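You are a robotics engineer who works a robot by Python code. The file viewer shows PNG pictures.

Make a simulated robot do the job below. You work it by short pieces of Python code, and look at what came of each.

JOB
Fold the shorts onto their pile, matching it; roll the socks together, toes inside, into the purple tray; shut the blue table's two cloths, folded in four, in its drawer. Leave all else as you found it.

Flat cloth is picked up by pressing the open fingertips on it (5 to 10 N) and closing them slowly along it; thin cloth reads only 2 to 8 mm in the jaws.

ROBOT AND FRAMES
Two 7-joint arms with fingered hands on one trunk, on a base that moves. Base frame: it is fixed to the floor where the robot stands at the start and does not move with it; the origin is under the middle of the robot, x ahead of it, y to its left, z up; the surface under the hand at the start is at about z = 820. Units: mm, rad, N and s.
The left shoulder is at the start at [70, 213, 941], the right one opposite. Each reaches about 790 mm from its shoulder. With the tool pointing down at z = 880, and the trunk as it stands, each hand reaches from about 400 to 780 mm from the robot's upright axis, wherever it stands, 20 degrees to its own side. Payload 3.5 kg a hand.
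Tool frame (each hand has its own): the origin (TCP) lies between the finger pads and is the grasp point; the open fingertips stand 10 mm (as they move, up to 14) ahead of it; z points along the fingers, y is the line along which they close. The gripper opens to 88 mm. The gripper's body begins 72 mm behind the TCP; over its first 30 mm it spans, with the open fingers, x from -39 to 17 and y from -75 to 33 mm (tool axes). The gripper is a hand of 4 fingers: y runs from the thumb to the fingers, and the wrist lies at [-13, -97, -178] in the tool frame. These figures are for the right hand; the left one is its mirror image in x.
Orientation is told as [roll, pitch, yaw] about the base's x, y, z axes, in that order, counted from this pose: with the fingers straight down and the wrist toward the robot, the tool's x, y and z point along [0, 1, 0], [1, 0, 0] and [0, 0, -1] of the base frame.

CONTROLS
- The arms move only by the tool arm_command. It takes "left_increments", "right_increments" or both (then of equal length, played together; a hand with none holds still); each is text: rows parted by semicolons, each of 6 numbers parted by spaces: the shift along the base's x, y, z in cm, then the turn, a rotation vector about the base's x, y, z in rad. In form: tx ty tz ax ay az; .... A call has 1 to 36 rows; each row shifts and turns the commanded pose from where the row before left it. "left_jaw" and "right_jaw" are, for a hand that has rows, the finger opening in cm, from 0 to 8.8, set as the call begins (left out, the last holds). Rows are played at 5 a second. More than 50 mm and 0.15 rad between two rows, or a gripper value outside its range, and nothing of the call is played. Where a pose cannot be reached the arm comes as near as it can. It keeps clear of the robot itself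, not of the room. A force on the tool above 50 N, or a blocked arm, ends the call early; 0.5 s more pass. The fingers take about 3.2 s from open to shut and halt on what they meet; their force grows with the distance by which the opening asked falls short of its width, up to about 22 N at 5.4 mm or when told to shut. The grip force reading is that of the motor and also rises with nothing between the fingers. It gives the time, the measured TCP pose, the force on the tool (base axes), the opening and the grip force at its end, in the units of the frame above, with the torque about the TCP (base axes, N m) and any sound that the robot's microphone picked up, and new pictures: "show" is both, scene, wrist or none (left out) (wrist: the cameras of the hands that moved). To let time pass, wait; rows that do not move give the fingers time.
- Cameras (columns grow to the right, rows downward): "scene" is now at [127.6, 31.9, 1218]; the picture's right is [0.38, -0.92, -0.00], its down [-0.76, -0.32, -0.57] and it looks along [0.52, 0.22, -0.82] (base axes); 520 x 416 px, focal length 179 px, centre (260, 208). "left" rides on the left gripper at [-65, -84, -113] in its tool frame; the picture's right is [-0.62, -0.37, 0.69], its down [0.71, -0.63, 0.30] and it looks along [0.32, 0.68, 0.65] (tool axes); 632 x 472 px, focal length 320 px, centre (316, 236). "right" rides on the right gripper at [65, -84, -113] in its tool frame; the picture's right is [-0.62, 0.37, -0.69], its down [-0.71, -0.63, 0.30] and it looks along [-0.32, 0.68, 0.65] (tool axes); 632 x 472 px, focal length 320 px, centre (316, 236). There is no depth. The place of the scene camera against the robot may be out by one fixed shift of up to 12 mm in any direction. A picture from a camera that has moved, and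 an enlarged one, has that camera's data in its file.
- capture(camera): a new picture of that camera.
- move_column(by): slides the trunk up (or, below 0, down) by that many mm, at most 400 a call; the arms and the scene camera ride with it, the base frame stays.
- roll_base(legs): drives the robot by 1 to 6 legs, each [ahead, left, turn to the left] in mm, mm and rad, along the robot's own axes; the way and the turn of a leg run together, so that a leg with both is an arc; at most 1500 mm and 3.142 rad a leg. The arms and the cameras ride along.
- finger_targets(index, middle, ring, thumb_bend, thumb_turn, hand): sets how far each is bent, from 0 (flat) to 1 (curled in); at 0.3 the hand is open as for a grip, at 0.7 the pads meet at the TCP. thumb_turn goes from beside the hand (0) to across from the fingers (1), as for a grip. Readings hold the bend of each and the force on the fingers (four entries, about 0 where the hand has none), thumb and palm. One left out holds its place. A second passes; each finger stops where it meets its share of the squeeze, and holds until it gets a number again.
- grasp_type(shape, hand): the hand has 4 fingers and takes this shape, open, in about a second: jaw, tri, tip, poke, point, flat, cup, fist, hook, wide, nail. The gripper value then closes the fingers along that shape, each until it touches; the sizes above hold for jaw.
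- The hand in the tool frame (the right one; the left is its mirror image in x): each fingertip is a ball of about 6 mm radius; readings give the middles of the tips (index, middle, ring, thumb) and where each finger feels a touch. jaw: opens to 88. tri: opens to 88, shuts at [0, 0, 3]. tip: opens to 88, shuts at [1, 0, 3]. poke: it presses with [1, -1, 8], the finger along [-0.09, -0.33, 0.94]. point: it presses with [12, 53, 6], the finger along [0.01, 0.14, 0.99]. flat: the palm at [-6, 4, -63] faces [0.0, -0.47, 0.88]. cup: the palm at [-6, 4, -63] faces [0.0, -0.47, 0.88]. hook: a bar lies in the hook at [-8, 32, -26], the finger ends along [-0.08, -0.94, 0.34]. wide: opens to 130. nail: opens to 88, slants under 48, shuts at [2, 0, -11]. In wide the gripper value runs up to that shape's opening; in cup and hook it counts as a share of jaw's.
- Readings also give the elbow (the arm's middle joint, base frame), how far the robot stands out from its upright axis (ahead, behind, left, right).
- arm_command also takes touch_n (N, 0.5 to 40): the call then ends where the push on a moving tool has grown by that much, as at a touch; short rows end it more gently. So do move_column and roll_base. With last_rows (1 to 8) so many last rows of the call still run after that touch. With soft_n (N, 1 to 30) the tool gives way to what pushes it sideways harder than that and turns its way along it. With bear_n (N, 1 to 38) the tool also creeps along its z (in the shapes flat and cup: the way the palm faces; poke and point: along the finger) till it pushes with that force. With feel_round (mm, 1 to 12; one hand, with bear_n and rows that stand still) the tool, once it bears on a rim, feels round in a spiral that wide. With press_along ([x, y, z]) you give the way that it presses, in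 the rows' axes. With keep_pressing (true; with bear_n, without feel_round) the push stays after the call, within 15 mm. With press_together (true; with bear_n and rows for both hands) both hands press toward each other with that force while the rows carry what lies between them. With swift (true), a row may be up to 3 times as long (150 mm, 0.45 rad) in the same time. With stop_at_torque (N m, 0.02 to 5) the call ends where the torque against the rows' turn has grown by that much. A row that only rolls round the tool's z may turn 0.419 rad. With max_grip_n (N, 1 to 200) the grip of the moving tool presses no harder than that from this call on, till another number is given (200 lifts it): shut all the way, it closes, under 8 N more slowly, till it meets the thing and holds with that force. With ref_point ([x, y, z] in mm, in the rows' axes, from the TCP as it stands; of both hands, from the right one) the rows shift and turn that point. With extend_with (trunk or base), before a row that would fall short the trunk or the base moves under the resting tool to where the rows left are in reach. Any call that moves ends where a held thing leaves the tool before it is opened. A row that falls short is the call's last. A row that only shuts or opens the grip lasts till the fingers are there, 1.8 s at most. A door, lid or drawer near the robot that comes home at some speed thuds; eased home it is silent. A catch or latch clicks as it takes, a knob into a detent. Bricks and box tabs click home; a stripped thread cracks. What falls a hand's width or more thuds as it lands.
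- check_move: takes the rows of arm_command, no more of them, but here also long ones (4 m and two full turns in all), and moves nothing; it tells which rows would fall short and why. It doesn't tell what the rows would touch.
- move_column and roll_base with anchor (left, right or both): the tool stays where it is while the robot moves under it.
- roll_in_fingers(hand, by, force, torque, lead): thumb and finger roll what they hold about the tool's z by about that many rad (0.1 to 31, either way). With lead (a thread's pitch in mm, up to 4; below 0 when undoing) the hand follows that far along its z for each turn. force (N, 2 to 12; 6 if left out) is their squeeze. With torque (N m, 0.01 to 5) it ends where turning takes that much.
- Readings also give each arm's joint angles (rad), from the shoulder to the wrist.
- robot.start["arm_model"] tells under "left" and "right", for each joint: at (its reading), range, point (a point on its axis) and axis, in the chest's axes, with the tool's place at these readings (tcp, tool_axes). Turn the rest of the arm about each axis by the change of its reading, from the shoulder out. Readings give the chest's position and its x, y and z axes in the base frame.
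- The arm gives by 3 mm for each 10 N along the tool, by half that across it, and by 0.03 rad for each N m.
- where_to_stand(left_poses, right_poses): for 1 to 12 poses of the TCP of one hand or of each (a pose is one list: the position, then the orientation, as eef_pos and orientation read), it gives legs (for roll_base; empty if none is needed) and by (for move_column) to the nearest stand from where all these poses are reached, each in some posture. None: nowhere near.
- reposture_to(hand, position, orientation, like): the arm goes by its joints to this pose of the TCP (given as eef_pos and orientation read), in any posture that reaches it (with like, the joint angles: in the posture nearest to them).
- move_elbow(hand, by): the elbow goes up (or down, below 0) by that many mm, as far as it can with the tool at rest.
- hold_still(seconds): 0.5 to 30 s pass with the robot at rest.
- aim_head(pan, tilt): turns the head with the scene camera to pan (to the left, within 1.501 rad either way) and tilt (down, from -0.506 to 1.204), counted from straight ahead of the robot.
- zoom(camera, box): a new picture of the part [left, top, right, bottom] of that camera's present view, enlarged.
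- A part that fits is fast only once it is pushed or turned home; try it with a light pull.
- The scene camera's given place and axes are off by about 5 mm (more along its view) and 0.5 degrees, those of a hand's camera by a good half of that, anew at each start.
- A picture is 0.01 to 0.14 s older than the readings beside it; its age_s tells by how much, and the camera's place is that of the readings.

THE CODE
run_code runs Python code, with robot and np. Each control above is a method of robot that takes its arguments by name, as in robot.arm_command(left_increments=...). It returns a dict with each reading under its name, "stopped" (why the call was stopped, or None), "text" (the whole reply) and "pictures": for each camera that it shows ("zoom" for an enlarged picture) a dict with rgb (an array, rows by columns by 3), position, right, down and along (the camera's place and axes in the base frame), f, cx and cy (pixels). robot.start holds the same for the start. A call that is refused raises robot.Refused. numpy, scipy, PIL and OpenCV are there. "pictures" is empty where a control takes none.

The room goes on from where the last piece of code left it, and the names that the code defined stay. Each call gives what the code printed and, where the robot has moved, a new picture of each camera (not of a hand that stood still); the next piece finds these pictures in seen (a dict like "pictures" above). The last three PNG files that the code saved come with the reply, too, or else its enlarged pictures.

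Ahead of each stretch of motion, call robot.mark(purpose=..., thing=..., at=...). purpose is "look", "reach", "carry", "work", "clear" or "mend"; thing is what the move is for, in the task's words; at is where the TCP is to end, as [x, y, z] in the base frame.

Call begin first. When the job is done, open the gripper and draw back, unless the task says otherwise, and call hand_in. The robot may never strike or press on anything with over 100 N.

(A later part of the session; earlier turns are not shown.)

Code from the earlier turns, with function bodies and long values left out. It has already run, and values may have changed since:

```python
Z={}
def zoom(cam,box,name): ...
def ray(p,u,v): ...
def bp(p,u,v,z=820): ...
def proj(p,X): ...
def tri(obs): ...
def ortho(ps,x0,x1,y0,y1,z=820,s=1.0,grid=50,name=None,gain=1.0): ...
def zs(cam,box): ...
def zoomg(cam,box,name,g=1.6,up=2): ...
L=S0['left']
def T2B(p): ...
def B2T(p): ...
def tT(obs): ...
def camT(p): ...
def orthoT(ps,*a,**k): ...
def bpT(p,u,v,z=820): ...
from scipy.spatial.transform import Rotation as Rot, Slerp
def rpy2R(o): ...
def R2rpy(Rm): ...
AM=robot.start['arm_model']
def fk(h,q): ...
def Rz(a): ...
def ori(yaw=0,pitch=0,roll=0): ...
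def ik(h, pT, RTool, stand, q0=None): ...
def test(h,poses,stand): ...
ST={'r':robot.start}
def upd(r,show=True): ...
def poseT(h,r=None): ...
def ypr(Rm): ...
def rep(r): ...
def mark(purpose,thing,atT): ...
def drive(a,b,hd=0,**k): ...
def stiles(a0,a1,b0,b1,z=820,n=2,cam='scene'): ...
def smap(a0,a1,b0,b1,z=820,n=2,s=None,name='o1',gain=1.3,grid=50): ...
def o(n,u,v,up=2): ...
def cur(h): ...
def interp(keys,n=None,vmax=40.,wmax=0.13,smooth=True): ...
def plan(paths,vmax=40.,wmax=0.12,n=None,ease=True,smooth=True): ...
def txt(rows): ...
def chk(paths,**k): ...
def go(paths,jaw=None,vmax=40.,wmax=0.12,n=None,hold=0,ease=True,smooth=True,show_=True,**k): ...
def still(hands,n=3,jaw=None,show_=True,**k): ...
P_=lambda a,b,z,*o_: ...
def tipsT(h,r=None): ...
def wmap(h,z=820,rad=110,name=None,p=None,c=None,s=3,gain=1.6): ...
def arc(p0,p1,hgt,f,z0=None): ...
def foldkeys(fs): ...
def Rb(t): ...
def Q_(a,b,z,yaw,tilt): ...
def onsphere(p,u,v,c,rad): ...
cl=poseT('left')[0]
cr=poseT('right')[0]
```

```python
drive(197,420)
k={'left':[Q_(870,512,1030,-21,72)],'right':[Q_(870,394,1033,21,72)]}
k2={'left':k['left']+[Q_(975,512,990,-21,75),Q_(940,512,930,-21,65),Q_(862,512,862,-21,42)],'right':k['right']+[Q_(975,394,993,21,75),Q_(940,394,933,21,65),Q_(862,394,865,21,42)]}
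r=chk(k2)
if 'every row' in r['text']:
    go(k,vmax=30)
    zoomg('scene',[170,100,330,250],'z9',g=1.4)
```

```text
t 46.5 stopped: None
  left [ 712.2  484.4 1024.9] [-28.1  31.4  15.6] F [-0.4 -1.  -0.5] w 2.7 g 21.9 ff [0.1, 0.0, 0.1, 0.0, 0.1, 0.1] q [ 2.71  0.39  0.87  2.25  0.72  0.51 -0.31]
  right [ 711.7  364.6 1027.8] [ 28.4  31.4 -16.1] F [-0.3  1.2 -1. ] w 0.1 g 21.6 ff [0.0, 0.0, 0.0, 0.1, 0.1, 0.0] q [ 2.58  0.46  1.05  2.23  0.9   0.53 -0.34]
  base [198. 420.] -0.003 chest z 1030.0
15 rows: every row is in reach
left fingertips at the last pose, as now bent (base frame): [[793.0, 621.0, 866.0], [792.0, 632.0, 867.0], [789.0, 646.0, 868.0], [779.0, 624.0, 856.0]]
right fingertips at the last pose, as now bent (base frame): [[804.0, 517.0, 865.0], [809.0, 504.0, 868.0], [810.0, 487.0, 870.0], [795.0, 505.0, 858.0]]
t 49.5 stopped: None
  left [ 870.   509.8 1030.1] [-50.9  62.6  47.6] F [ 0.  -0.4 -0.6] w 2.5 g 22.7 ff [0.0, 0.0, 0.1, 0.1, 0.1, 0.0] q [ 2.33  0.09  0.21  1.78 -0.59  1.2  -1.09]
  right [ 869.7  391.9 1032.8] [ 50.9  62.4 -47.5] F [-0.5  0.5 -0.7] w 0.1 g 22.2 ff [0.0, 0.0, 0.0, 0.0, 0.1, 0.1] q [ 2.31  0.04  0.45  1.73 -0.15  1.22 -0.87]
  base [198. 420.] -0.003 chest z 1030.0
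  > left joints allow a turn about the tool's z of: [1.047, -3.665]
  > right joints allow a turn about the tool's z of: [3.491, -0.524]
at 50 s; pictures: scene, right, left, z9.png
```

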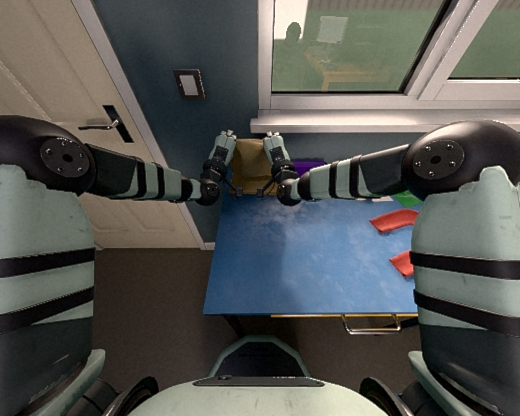

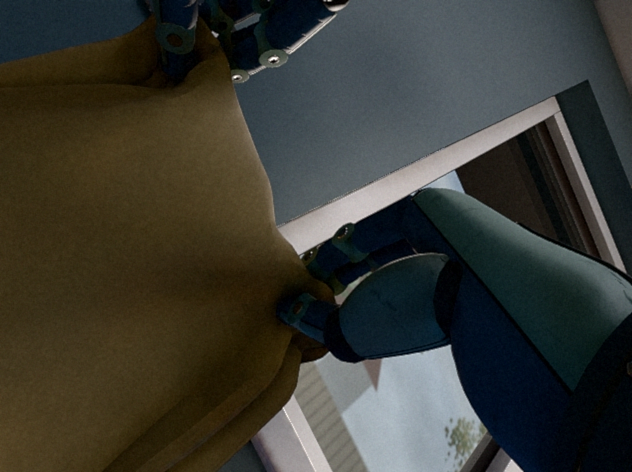

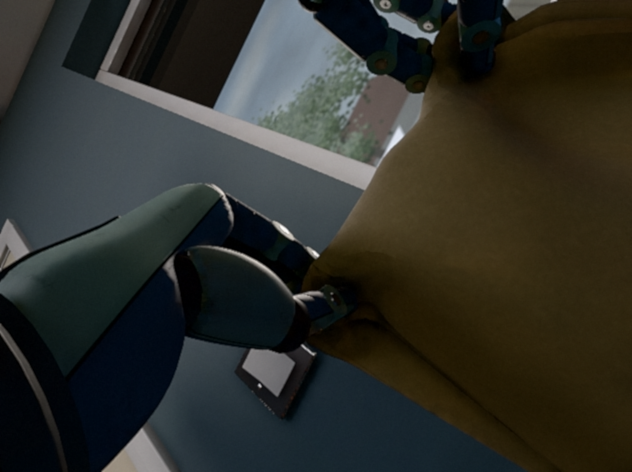

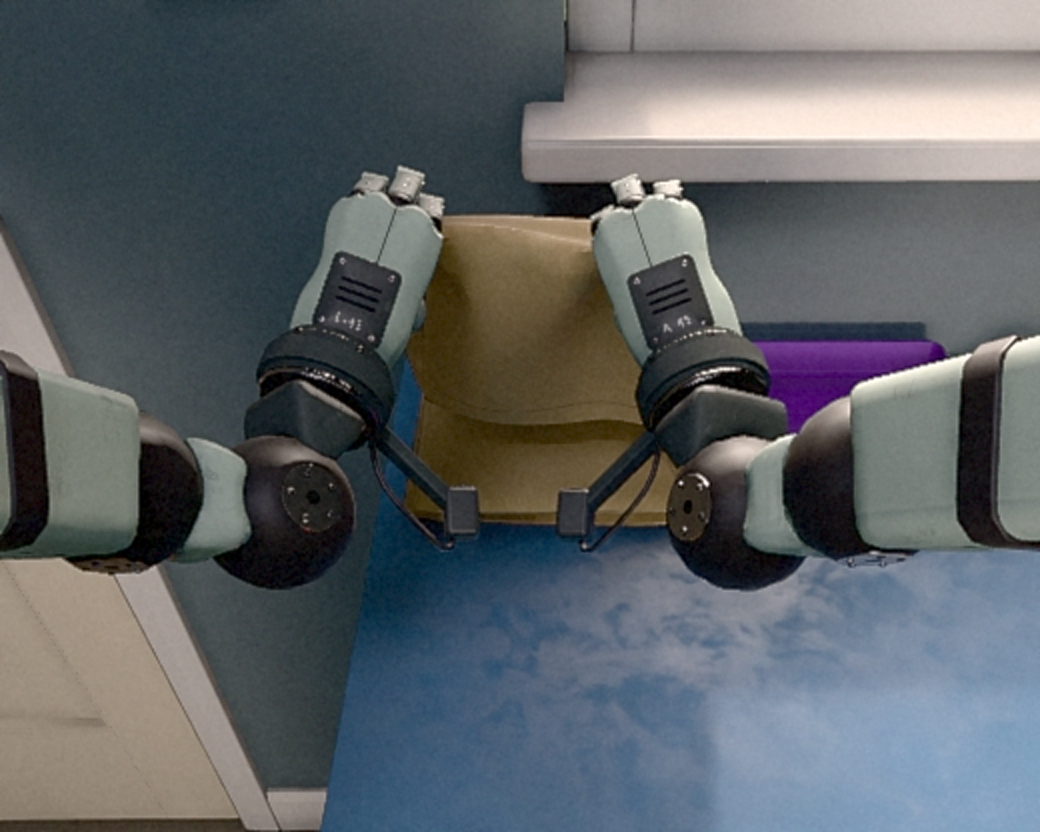

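```python
cl=poseT('left')[0];cr=poseT('right')[0]
for rad in(120,135): print('hem mid',onsphere(Z['z9'],265,212,(cl+cr)/2,rad))
print('sill top',tT([o('z7',147,297),o('l2',331,380,1.5),o('z9',522,140)]))
print('sill bottom',tT([o('z7',160,368),o('l2',403,417,1.5),o('z9',526,180)]))
print('pile FL',bpT(Z['z9'],408/2,512/2,840), 'pile front',bpT(Z['z9'],520/2,516/2,840))
print(tipsT('left').round(),tipsT('right').round())
for h in('left','right'): print(B2T(seen[h]['position']).round())
```

```text
hem mid [array([763., 445., 978.]), array([841., 449., 915.])]
hem mid [array([740., 444., 996.]), array([863., 451., 897.])]
sill top (array([ 782.5,  434.7, 1032.3]), [array([-96.4,  57.9]), array([-8309.1, -2483. ]), array([12.9, 87.4])])
sill bottom (array([ 787.3,  433.6, 1014.9]), [array([-91.5,  47.8]), array([-4876.4, -1403.3]), array([12.3, 79.2])])
pile FL [838.14454232 536.3557977  840.        ] pile front [834.17678951 458.70686318 840.        ]
[[ 877.  505. 1038.]
 [ 877.  516. 1039.]
 [ 874.  530. 1040.]
 [ 870.  509. 1024.]] [[ 876.  401. 1036.]
 [ 878.  388. 1040.]
 [ 873.  370. 1042.]
 [ 869.  390. 1026.]]
[731. 479. 968.]
[730. 422. 972.]
at 50 s; pictures: none, as the robot has not moved
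```

```python
print('sill top',tT([o('z7',147,297),(L,83.8,96.6),o('z9',522,140)]))
print('sill bottom',tT([o('z7',160,368),(L,102,106),o('z9',526,180)]))
print('wall',tT([o('z7',238,262),(L,90.6,75.8),o('z9',565,101)]))
zoomg('scene',[215,120,285,176],'z10',g=1.8)
```

```text
sill top (array([1011. ,  456.6, 1019.1]), [array([-0.2,  0.9]), array([-0.2, -0.3]), array([-0.1, -0.3])])
sill bottom (array([1009.3,  455.6,  992.3]), [array([-0.2,  1.4]), array([-0.3, -1. ]), array([-0.7, -0.2])])
wall (array([1065.2,  428.8, 1022.1]), [array([0.3, 2.2]), array([-0.8, -0.9]), array([-0.7, -0.2])])
at 51 s; pictures: z10.png
```

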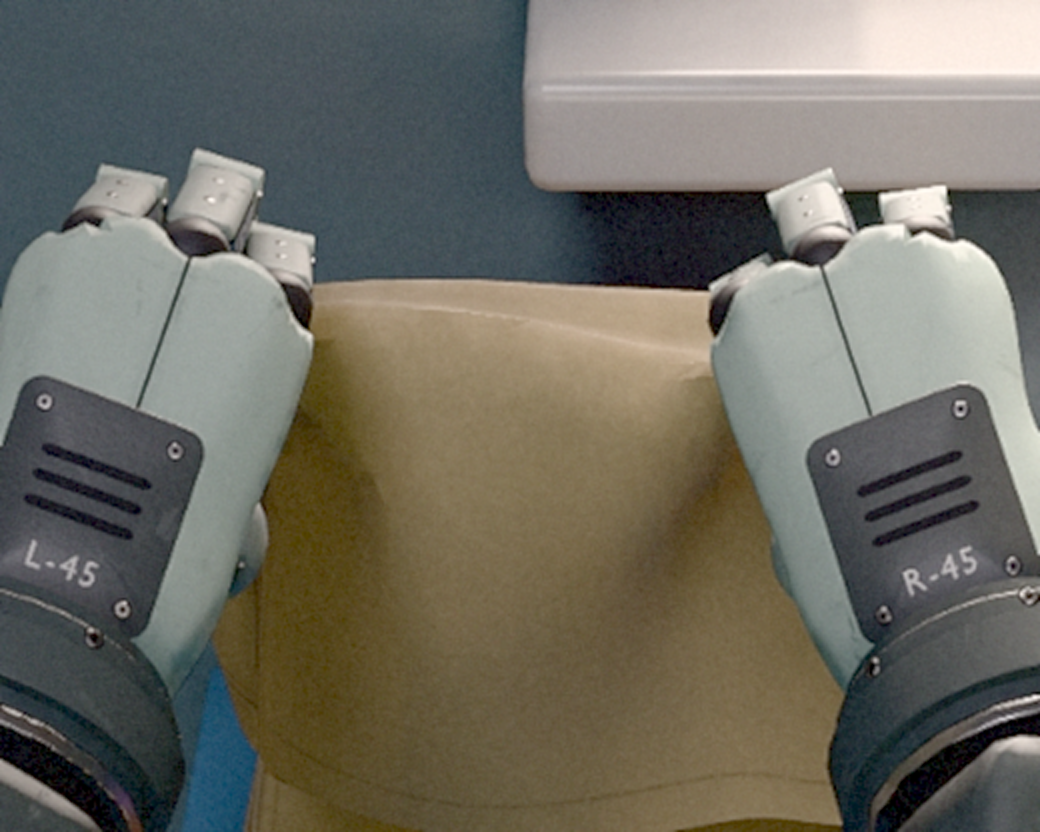

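```python
def both(a,z,t,bl=513,gap=119,sp=21): return Q_(a,bl,z,-sp,t),Q_(a,bl-gap,z+3,sp,t)
def bk(lst): 
    x=[both(*l) for l in lst]; return {'left':[i[0] for i in x],'right':[i[1] for i in x]}
go(bk([(945,1008,76),(979,985,78),(982,970,78)]),vmax=20)
zoomg('scene',[205,125,295,197],'z10',g=1.9)
```

```text
t 53.7 stopped: None
  left [981.7 512.7 969.5] [-61.6  66.2  59.5] F [ 0.1 -0.   0.1] w 2.0 g 22.4 ff [0.0, 0.0, 0.0, 0.0, 0.0, 0.0] q [ 1.86  0.01  0.18  1.03 -0.52  1.06 -0.94]
  right [981.7 393.9 973.7] [ 61.8  65.9 -59.7] F [-0.7 -0.1 -0.9] w 0.3 g 21.6 ff [0.0, 0.0, 0.0, 0.0, 0.1, 0.1] q [ 1.86 -0.13  0.25  0.97 -0.24  1.06 -0.77]
  base [198. 420.] -0.003 chest z 1030.1
  > left joints allow a turn about the tool's z of: [4.189, -2.967]
  > right joints allow a turn about the tool's z of: [1.222, -1.92]
at 54 s; pictures: scene, right, left, z10.png
```

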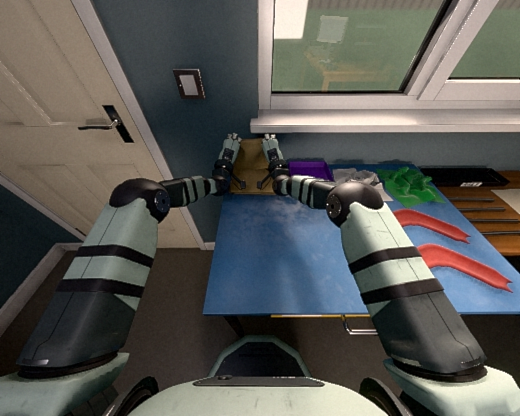

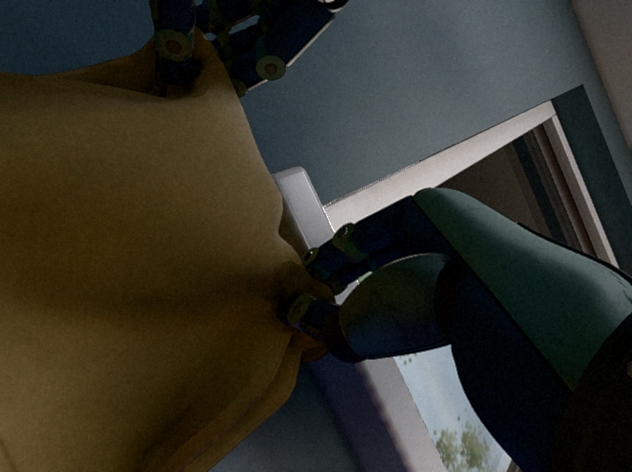

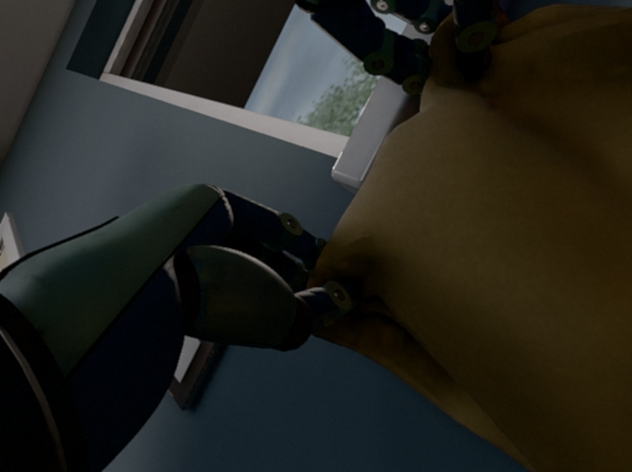

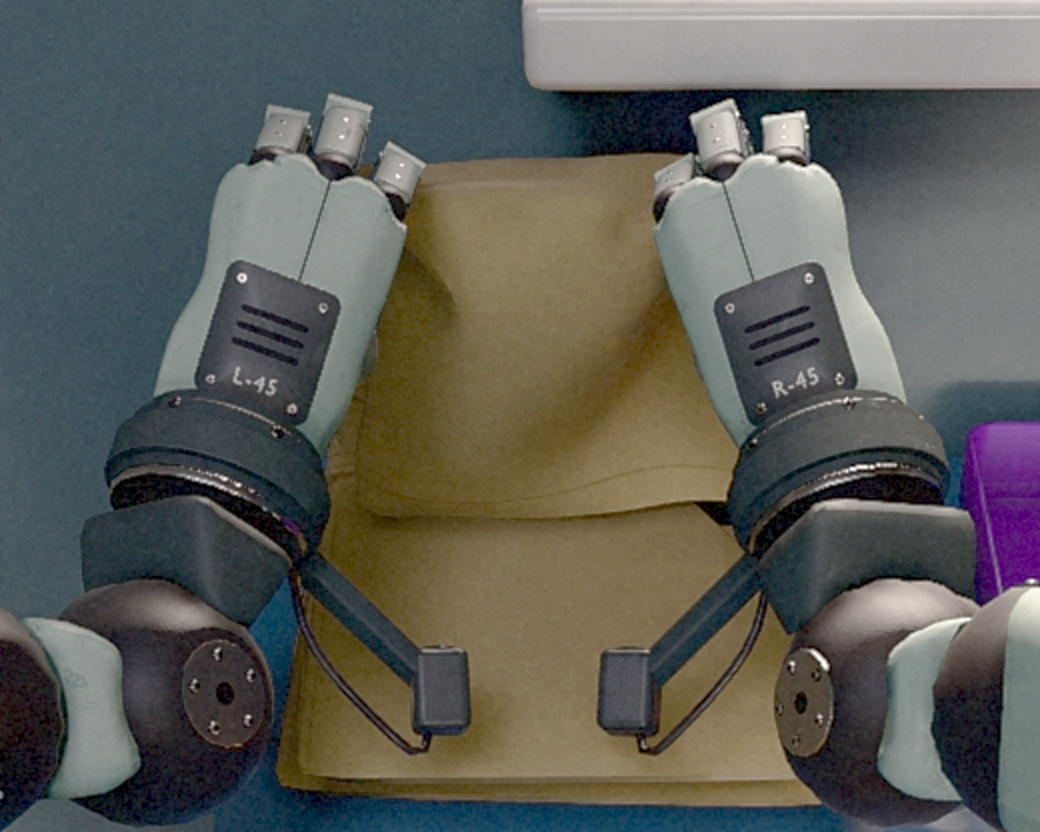

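```python
print('hem',bpT(Z['z10'],490/2,519/2,840),bpT(Z['z10'],372/2,512/2,840),bpT(Z['z10'],700/2,502/2,840))
go(bk([(955,962,74),(925,945,68),(897,917,58)]),vmax=18)
zoomg('scene',[205,135,295,207],'z10',g=1.9)
```

```text
hem [978.2700877  475.42437729 840.        ] [982.57330408 520.20411061 840.        ] [988.80325746 396.14841496 840.        ]
t 55.6 stopped: None
  left [897.1 512.2 917.6] [-36.4  52.3  29.9] F [ 0.2 -0.3 -0.3] w 2.1 g 21.7 ff [0.0, 0.0, 0.0, 0.1, 0.0, 0.0] q [ 2.1   0.16  0.32  1.62 -0.4   1.01 -1.  ]
  right [896.3 393.8 919.5] [ 36.3  52.7 -30.2] F [-0.7 -0.6 -1. ] w 0.1 g 22.3 ff [0.1, 0.0, 0.0, 0.1, 0.1, 0.0] q [ 2.07  0.05  0.49  1.56 -0.08  1.06 -0.83]
  base [198. 420.] -0.003 chest z 1030.3
  > left joints allow a turn about the tool's z of: [2.793, -3.142]
  > right joints allow a turn about the tool's z of: [2.967, -2.967]
at 56 s; pictures: scene, right, left, z10.png
```

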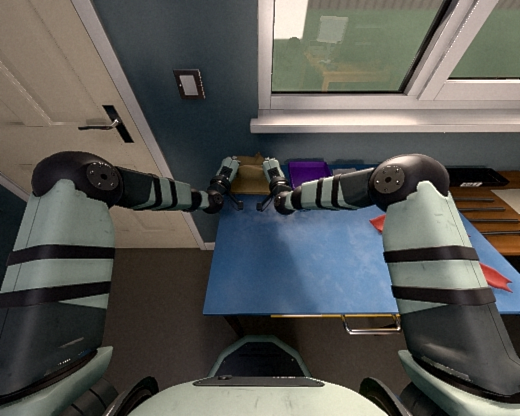

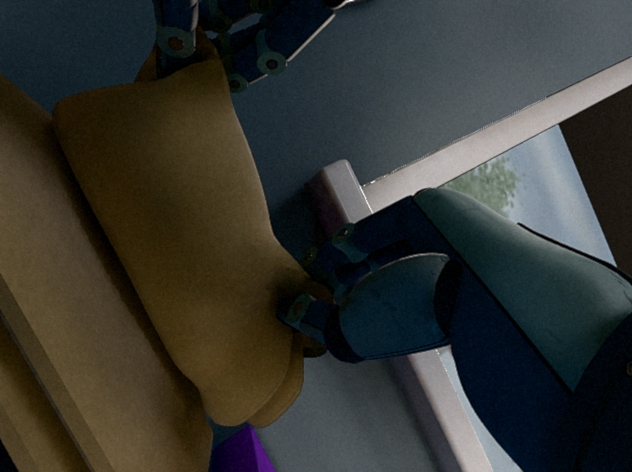

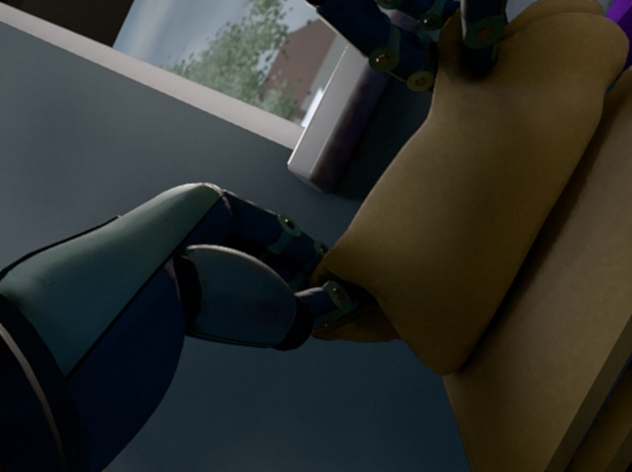

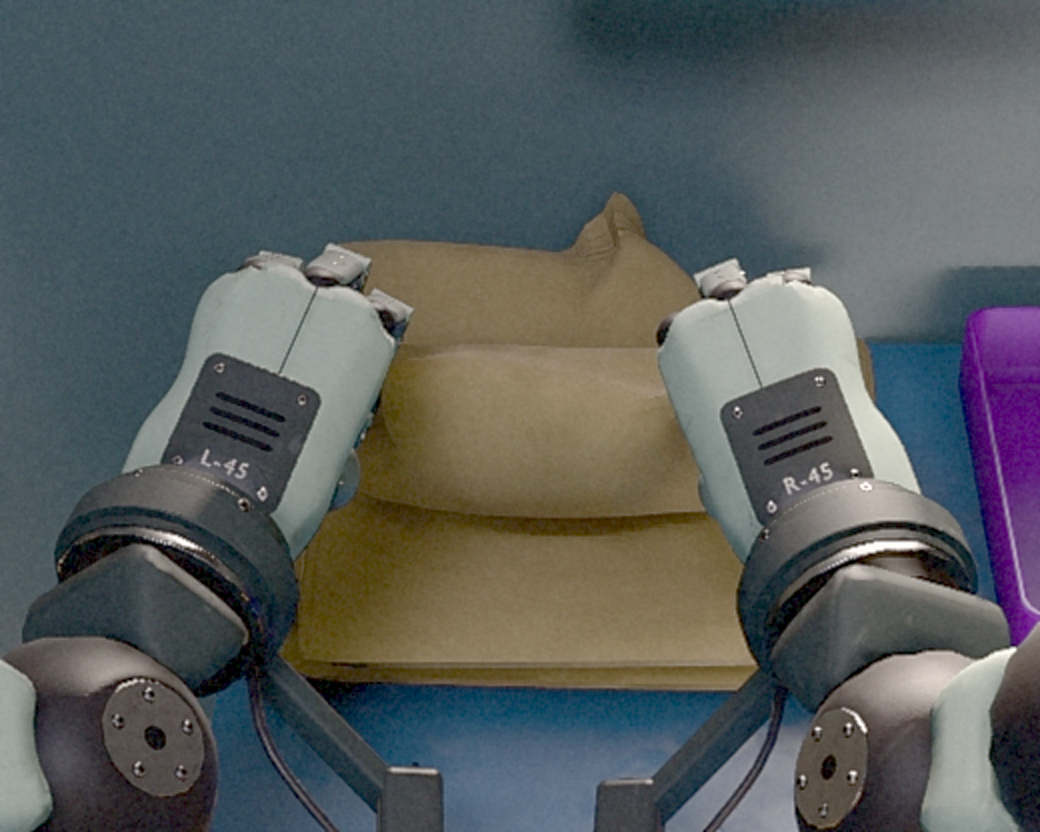

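```python
go(bk([(873,890,50),(857,864,42)]),vmax=15)
zoomg('scene',[205,140,295,212],'z10',g=1.9)
```

```text
t 57.3 stopped: None
  left [856.8 514.3 865.3] [-27.2  38.8  17.9] F [1.5 0.2 3.2] w 2.1 g 22.3 ff [0.0, 0.0, 0.0, 0.0, 0.1, 0.0] q [ 2.12  0.27  0.47  1.76 -0.07  0.86 -0.87]
  right [857.7 394.3 869.8] [ 26.9  38.7 -17.5] F [0.2 0.4 3.7] w 0.0 g 21.9 ff [0.0, 0.0, 0.0, 0.1, 0.0, 0.0] q [ 2.04  0.17  0.69  1.68  0.22  0.89 -0.74]
  base [198. 420.] -0.003 chest z 1030.3
  > left joints allow a turn about the tool's z of: [3.142, -3.142]
  > right joints allow a turn about the tool's z of: [2.793, -3.491]
at 58 s; pictures: scene, right, left, z10.png
```

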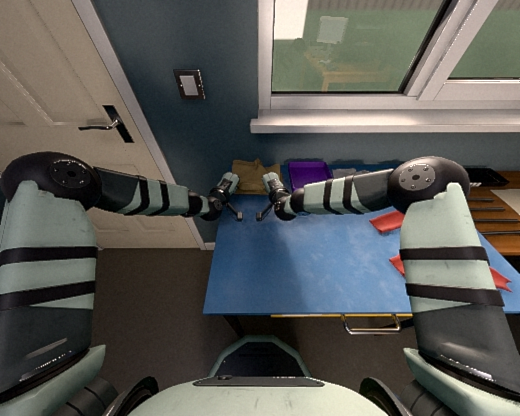

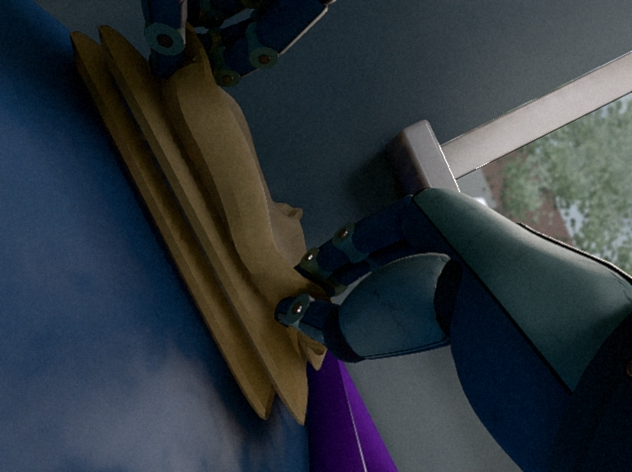

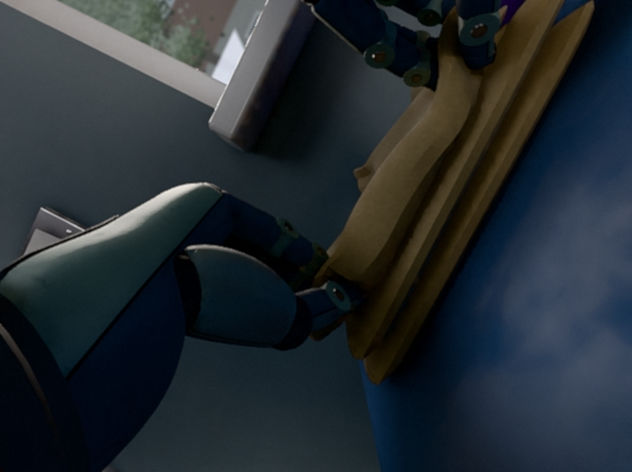

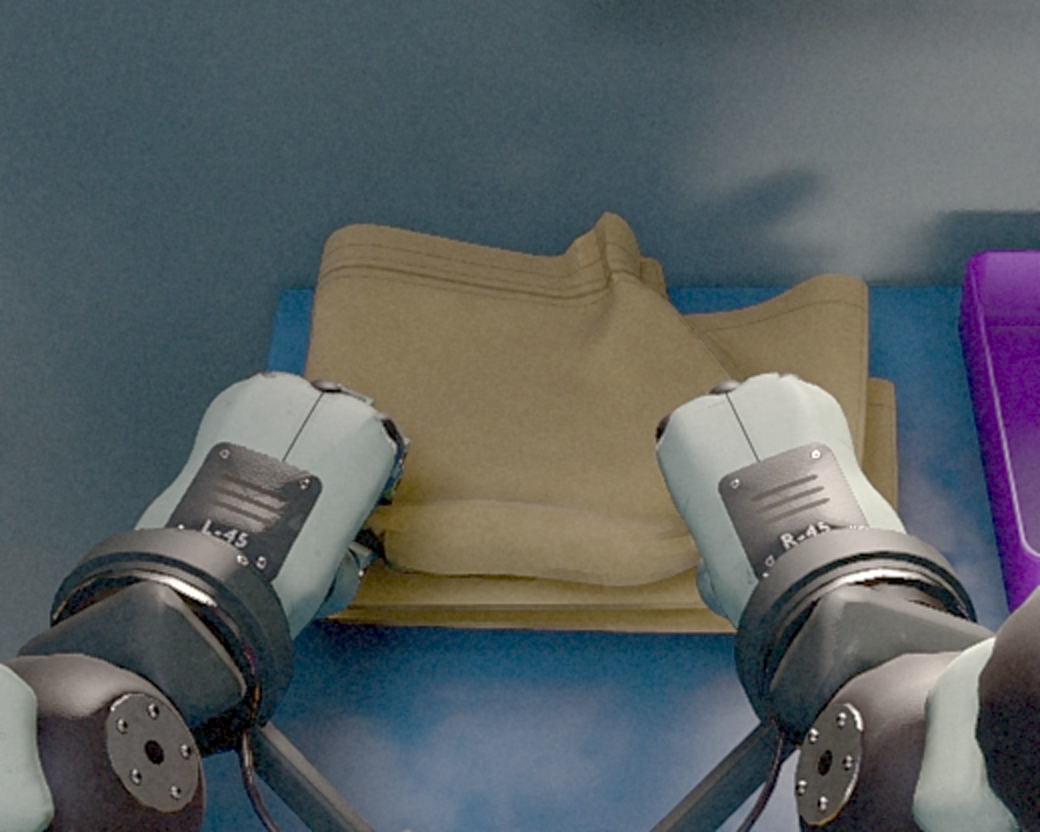

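```python
mark('clear','shorts',(740,540,910))
go(bk([(852,875,42)]),n=7,ease=False,jaw={'left':40,'right':40},show_=False)
go({'left':[Q_(815,516,878,-21,42),Q_(740,540,910,-21,35)],'right':[Q_(815,391,881,21,42),Q_(740,340,910,21,35)]},vmax=25)
zoomg('scene',[210,140,300,212],'z10',g=1.9)
t=smap(780,1100,250,600,z=850,n=1,gain=1.7)
```

```text
t 61.4 stopped: None
  left [739.4 540.  910.5] [-25.5  32.3  14.1] F [-0.1 -0.2  0.2] w 41.1 g 0.1 ff [0.0, 0.0, 0.0, 0.1, 0.1, 0.0] q [ 2.45  0.49  0.53  2.27  0.26  0.87 -0.7 ]
  right [739.8 339.5 909.9] [ 25.3  32.6 -13.9] F [-0.3  0.  -0.6] w 40.6 g 0.1 ff [0.0, 0.0, 0.0, 0.0, 0.0, 0.0] q [ 2.29  0.48  0.83  2.23  0.6   0.92 -0.54]
  base [198. 420.] -0.003 chest z 1030.2
  > left joints allow a turn about the tool's z of: [2.967, 0.0]
  > right joints allow a turn about the tool's z of: [0.0, -2.967]
at 61 s; pictures: scene, right, left, z10.png, o1.png
```

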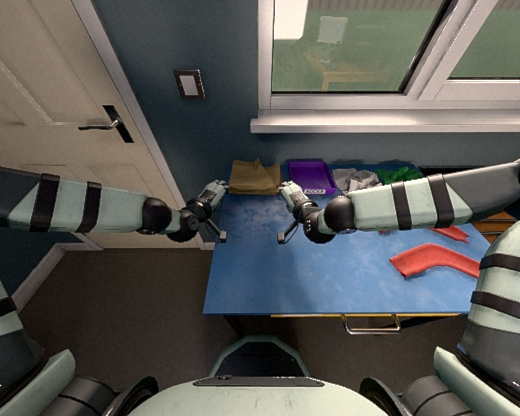

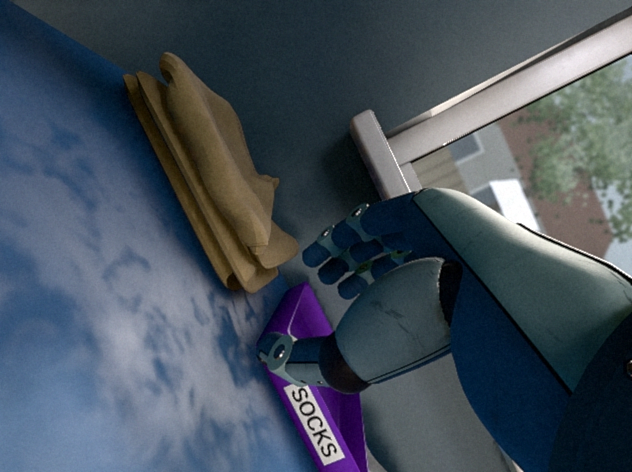

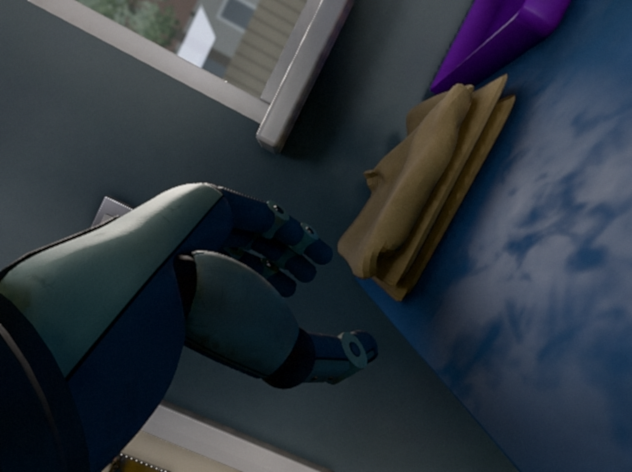

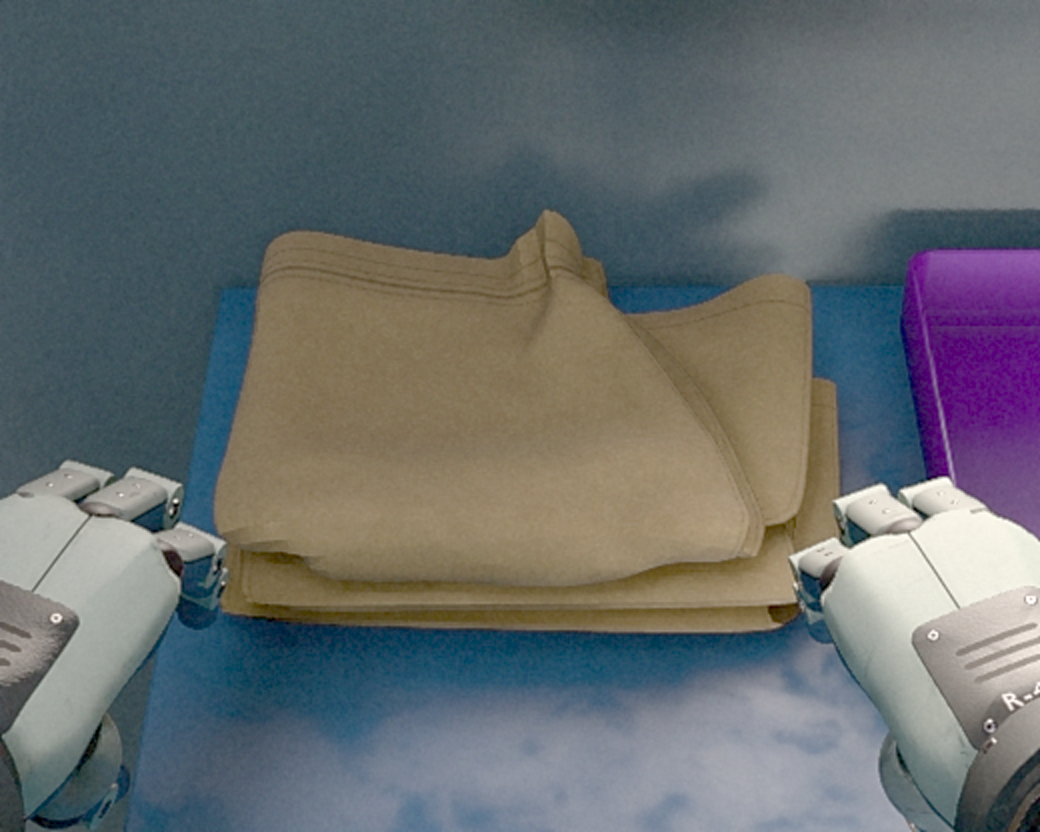

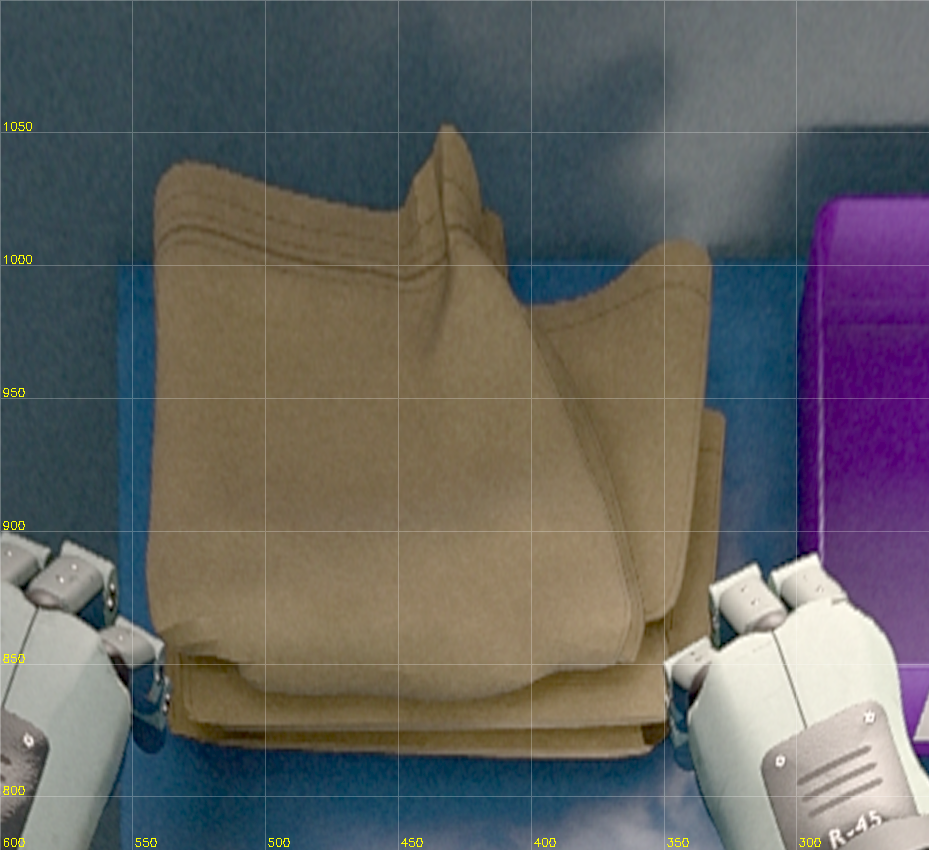

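```python
zoomg('right',[110,40,330,300],'r2',g=2,up=1.8)
zoomg('left',[320,60,530,310],'l4',g=2,up=1.8)
zoomg('scene',[244,152,274,176],'z11',g=2)
print(tT([(seen['right'],277,179),(seen['left'],364,173),o('z10',548,212)]))
```

```text
(array([994.8, 432.9, 887.9]), [array([-3.1,  1.8]), array([-2.6, -2.5]), array([-2.2, -0.4])])
at 61 s; pictures: r2.png, l4.png, z11.png
```

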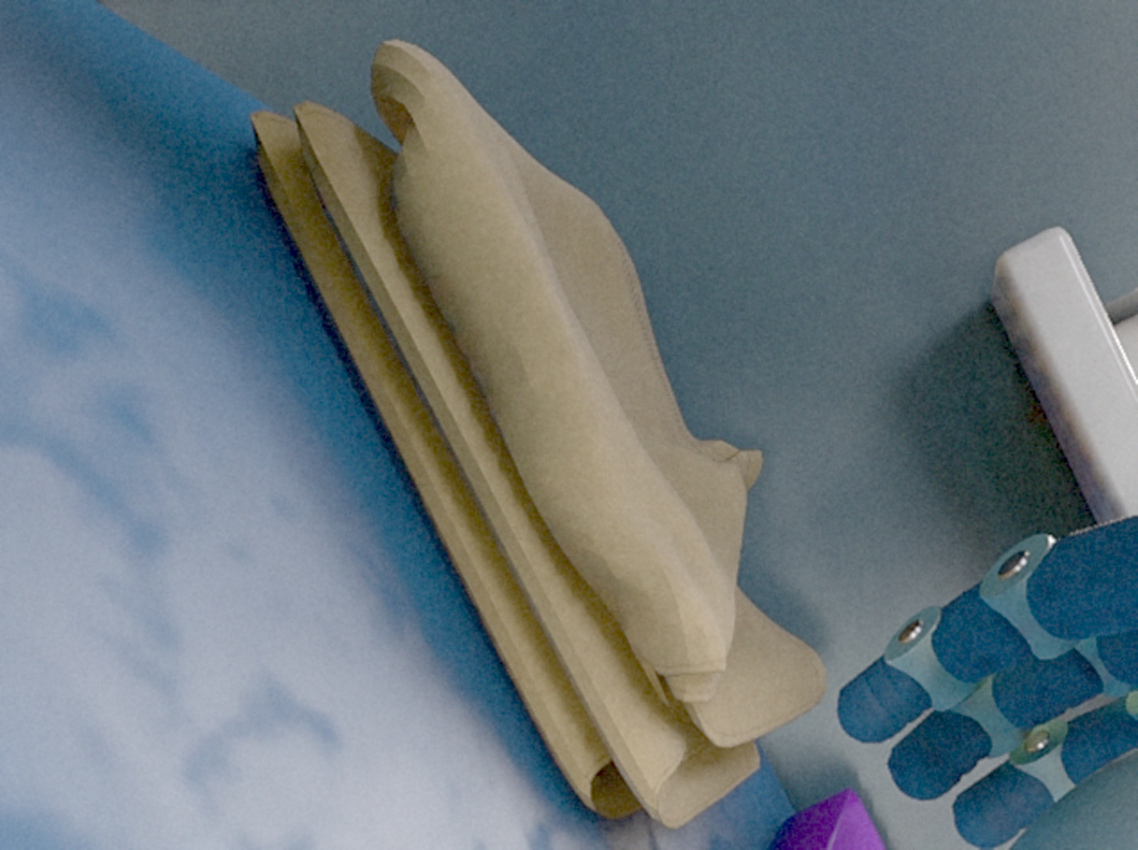

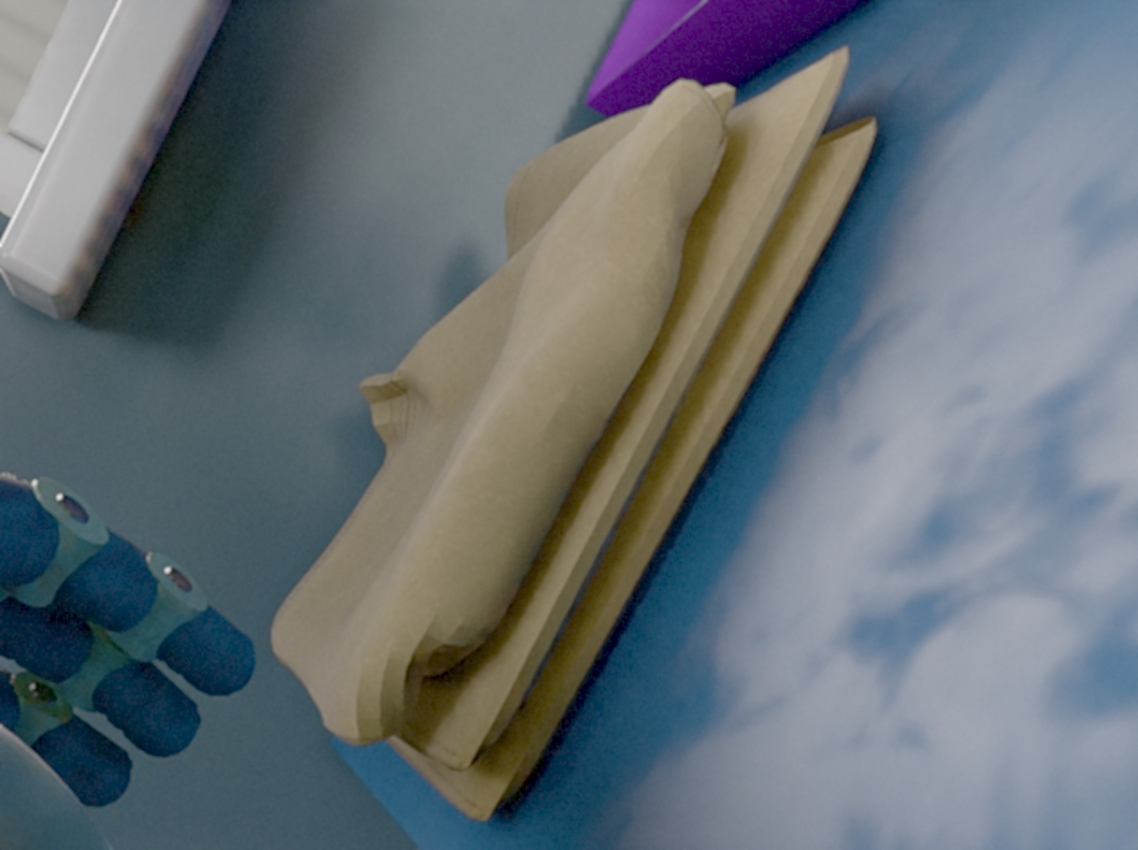

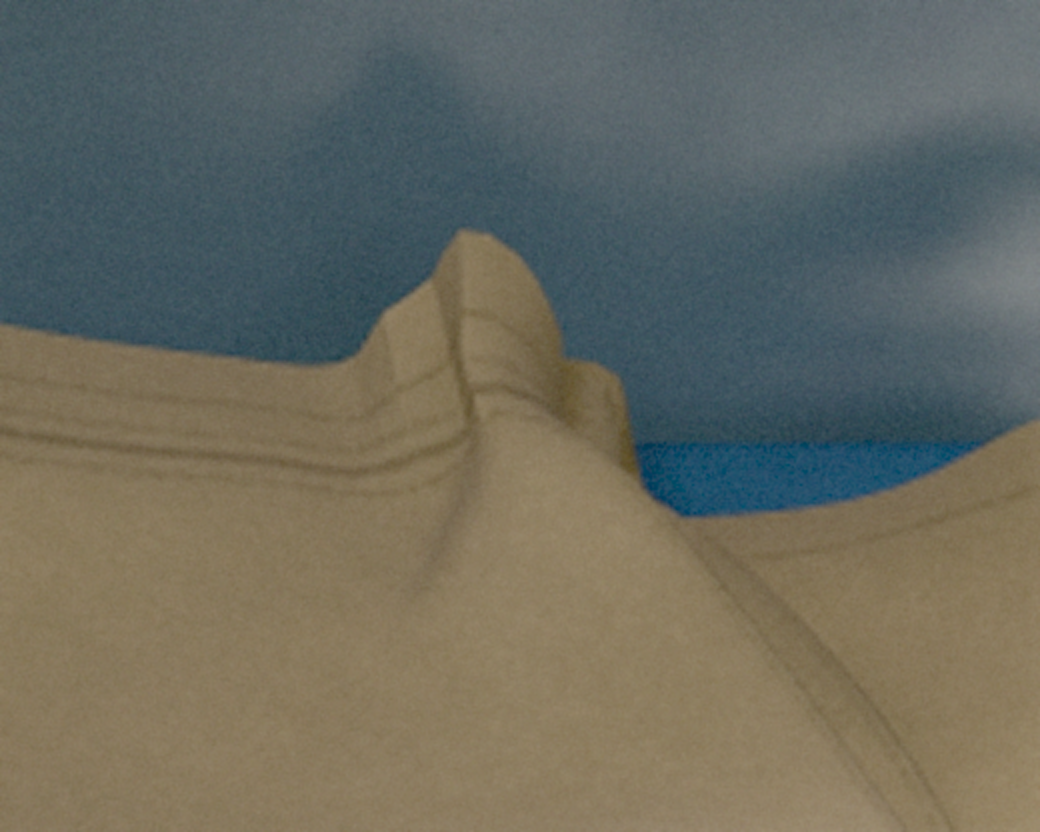

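```python
def evalseq(h,poses,stand,q0):
    q=q0; worst=9; E=0
    for p,Rm in poses:
        q,ep,er,mg,pts=ik(h,p,Rm,stand,q); worst=min(worst,mg); E=max(E,ep)
    return round(E,1),round(worst,2)
qr=np.array(ST['r']['right_joint angles']);ql=np.array(ST['r']['left_joint angles'])
rollR=[P_(670,-205,835,55),P_(530,-205,845,55),P_(505,-245,835,55,45),P_(530,-210,860,55,0),P_(550,-180,850,55,-60),P_(560,-170,840,60,40),P_(590,-110,850,80,-55),P_(590,-100,850,90,40),P_(575,-30,850,105,-50),P_(570,-30,850,105,40)]
rollL=[P_(712,-25,835,-73),P_(568,-25,845,-73)]
for stand in [(130,-110,0,1030),(60,-110,0,1030),(100,-30,0,1030),(60,0,0,1030),(100,-200,0,1030),(100,-250,.4,1030),(100,-30,0,940)]:
    print(stand,evalseq('right',rollR,stand,qr),evalseq('left',rollL,stand,ql))
```

```text
(130, -110, 0, 1030) (np.float64(15.1), np.float64(0.0)) (np.float64(0.0), np.float64(0.47))
(60, -110, 0, 1030) (np.float64(27.2), np.float64(0.0)) (np.float64(0.1), np.float64(0.55))
(100, -30, 0, 1030) (np.float64(0.1), np.float64(0.0)) (np.float64(0.0), np.float64(0.48))
(60, 0, 0, 1030) (np.float64(0.1), np.float64(0.0)) (np.float64(0.1), np.float64(0.29))
(100, -200, 0, 1030) (np.float64(47.9), np.float64(0.0)) (np.float64(0.0), np.float64(0.52))
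(100, -250, 0.4, 1030) (np.float64(17.8), np.float64(0.0)) (np.float64(16.1), np.float64(0.16))
(100, -30, 0, 940) (np.float64(2.2), np.float64(0.0)) (np.float64(0.0), np.float64(0.48))
at 61 s; pictures: none, as the robot has not moved
```

```python
def sweep(h,p,yaw,pitches,stand,q0):
    q=q0; s=''
    for pt in pitches:
        q,ep,er,mg,pts=ik(h,p,ori(yaw,pt),stand,q); lo,hi=np.array(AM[h]['range']).T
        j=int(np.argmin(np.minimum(q-lo,hi-q)))+1
        s+=' %d:%s'%(pt,('%.2f(j%d)'%(mg,j)) if ep<1 else 'X%d(j%d)'%(ep,j))
    return s
for stand in [(100,-30,0,1030),(100,-30,0,1130),(60,60,0,1100),(100,-110,0,1130),(100,-110,-.3,1130)]:
    print(stand)
    for p,yaw in(((520,-220,850),55),((590,-110,860),85),((570,-30,865),105)):
        print('  R',p,sweep('right',p,yaw,(45,20,-10,-40,-60,-75),stand,qr))
        print('  L',p,sweep('left',p,yaw-180,(45,20,-10,-40,-60,-75),stand,ql))
```

```text
(100, -30, 0, 1030)
  R (520, -220, 850)  45:0.30(j4) 20:0.24(j4) -10:0.37(j4) -40:0.57(j1) -60:0.28(j2) -75:0.00(j2)
  L (520, -220, 850)  45:0.37(j2) 20:0.28(j2) -10:0.00(j2) -40:X30(j2) -60:X54(j2) -75:X72(j2)
  R (590, -110, 860)  45:0.85(j4) 20:0.77(j4) -10:0.66(j1) -40:0.23(j2) -60:0.00(j2) -75:X19(j2)
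  L (590, -110, 860)  45:0.82(j2) 20:0.69(j2) -10:0.32(j2) -40:X11(j2) -60:X38(j2) -75:X57(j2)
  R (570, -30, 865)  45:1.00(j2) 20:0.86(j2) -10:0.52(j2) -40:0.06(j2) -60:X8(j2) -75:X26(j2)
  L (570, -30, 865)  45:0.59(j4) 20:0.58(j4) -10:0.62(j2) -40:0.08(j2) -60:X19(j2) -75:X41(j2)
(100, -30, 0, 1130)
  R (520, -220, 850)  45:0.53(j4) 20:0.36(j4) -10:0.41(j4) -40:0.67(j2) -60:0.28(j2) -75:0.00(j2)
  L (520, -220, 850)  45:0.23(j2) 20:0.21(j2) -10:X1(j2) -40:X31(j2) -60:X54(j2) -75:X69(j2)
  R (590, -110, 860)  45:0.92(j5) 20:0.87(j4) -10:0.72(j2) -40:0.22(j2) -60:0.00(j2) -75:X19(j2)
  L (590, -110, 860)  45:0.74(j2) 20:0.63(j2) -10:0.28(j2) -40:X11(j2) -60:X37(j2) -75:X56(j2)
  R (570, -30, 865)  45:0.91(j2) 20:0.80(j2) -10:0.49(j2) -40:0.03(j2) -60:X7(j2) -75:X26(j2)
  L (570, -30, 865)  45:0.79(j4) 20:0.67(j4) -10:0.60(j2) -40:0.06(j2) -60:X17(j2) -75:X40(j2)
(60, 60, 0, 1100)
  R (520, -220, 850)  45:0.78(j4) 20:0.62(j4) -10:0.64(j4) -40:0.72(j1) -60:0.35(j2) -75:0.08(j2)
  L (520, -220, 850)  45:X27(j2) 20:X23(j2) -10:X40(j2) -40:X67(j2) -60:X87(j2) -75:X101(j2)
  R (590, -110, 860)  45:0.90(j6) 20:1.09(j1) -10:0.79(j2) -40:0.33(j2) -60:0.00(j2) -75:X6(j2)
  L (590, -110, 860)  45:0.44(j2) 20:0.33(j2) -10:X3(j2) -40:X45(j2) -60:X72(j2) -75:X90(j2)
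  R (570, -30, 865)  45:0.65(j6) 20:0.92(j2) -10:0.61(j2) -40:0.19(j2) -60:0.00(j2) -75:X6(j2)
  L (570, -30, 865)  45:0.80(j2) 20:0.69(j2) -10:0.29(j2) -40:X18(j2) -60:X51(j2) -75:X73(j2)
(100, -110, 0, 1130)
  R (520, -220, 850)  45:0.43(j4) 20:0.29(j4) -10:0.41(j4) -40:0.48(j2) -60:0.09(j2) -75:X7(j2)
  L (520, -220, 850)  45:0.51(j2) 20:0.44(j2) -10:0.17(j2) -40:X4(j2) -60:X26(j2) -75:X44(j2)
  R (590, -110, 860)  45:0.94(j5) 20:0.89(j4) -10:0.54(j2) -40:0.01(j2) -60:X19(j2) -75:X39(j2)
  L (590, -110, 860)  45:0.88(j5) 20:0.82(j2) -10:0.49(j2) -40:0.01(j2) -60:X14(j2) -75:X33(j2)
  R (570, -30, 865)  45:0.72(j2) 20:0.61(j2) -10:0.28(j2) -40:X6(j2) -60:X30(j2) -75:X49(j2)
  L (570, -30, 865)  45:0.81(j4) 20:0.65(j4) -10:0.71(j4) -40:0.28(j2) -60:0.00(j2) -75:X19(j2)
(100, -110, -0.3, 1130)
  R (520, -220, 850)  45:0.64(j4) 20:0.54(j4) -10:0.60(j2) -40:0.07(j2) -60:X16(j2) -75:X40(j2)
  L (520, -220, 850)  45:0.92(j5) 20:0.86(j2) -10:0.57(j2) -40:0.14(j2) -60:0.00(j2) -75:X17(j2)
  R (590, -110, 860)  45:0.57(j2) 20:0.46(j2) -10:0.10(j2) -40:X25(j2) -60:X52(j2) -75:X70(j2)
  L (590, -110, 860)  45:0.78(j5) 20:0.72(j4) -10:0.70(j4) -40:0.42(j2) -60:0.04(j2) -75:X2(j2)
  R (570, -30, 865)  45:0.18(j2) 20:0.15(j2) -10:X9(j2) -40:X41(j2) -60:X65(j2) -75:X81(j2)
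  L (570, -30, 865)  45:0.59(j4) 20:0.42(j4) -10:0.44(j4) -40:0.67(j4) -60:0.31(j2) -75:0.01(j2)
at 61 s; pictures: none, as the robot has not moved
```

```python
mark('reach','socks',(712,-25,835))
drive(110,10)
T2=smap(430,850,-330,120,z=826,n=2)
```

```text
t 64.1 stopped: None
  left [652.1 138.  909. ] [-25.3  32.3  14. ] F [-0.1 -0.1  0.3] w 41.1 g 0.0 ff [0.0, 0.0, 0.0, 0.1, 0.0, 0.1] q [ 2.45  0.49  0.53  2.27  0.26  0.88 -0.7 ]
  right [652.6 -62.1 910. ] [ 25.4  32.6 -14. ] F [-0.4  0.4 -0.6] w 40.6 g 0.1 ff [0.0, 0.0, 0.1, 0.1, 0.0, 0.1] q [ 2.29  0.48  0.83  2.23  0.6   0.92 -0.54]
  base [111.  19.] 0.001 chest z 1030.1
at 64 s; pictures: scene, right, left, o1.png
```

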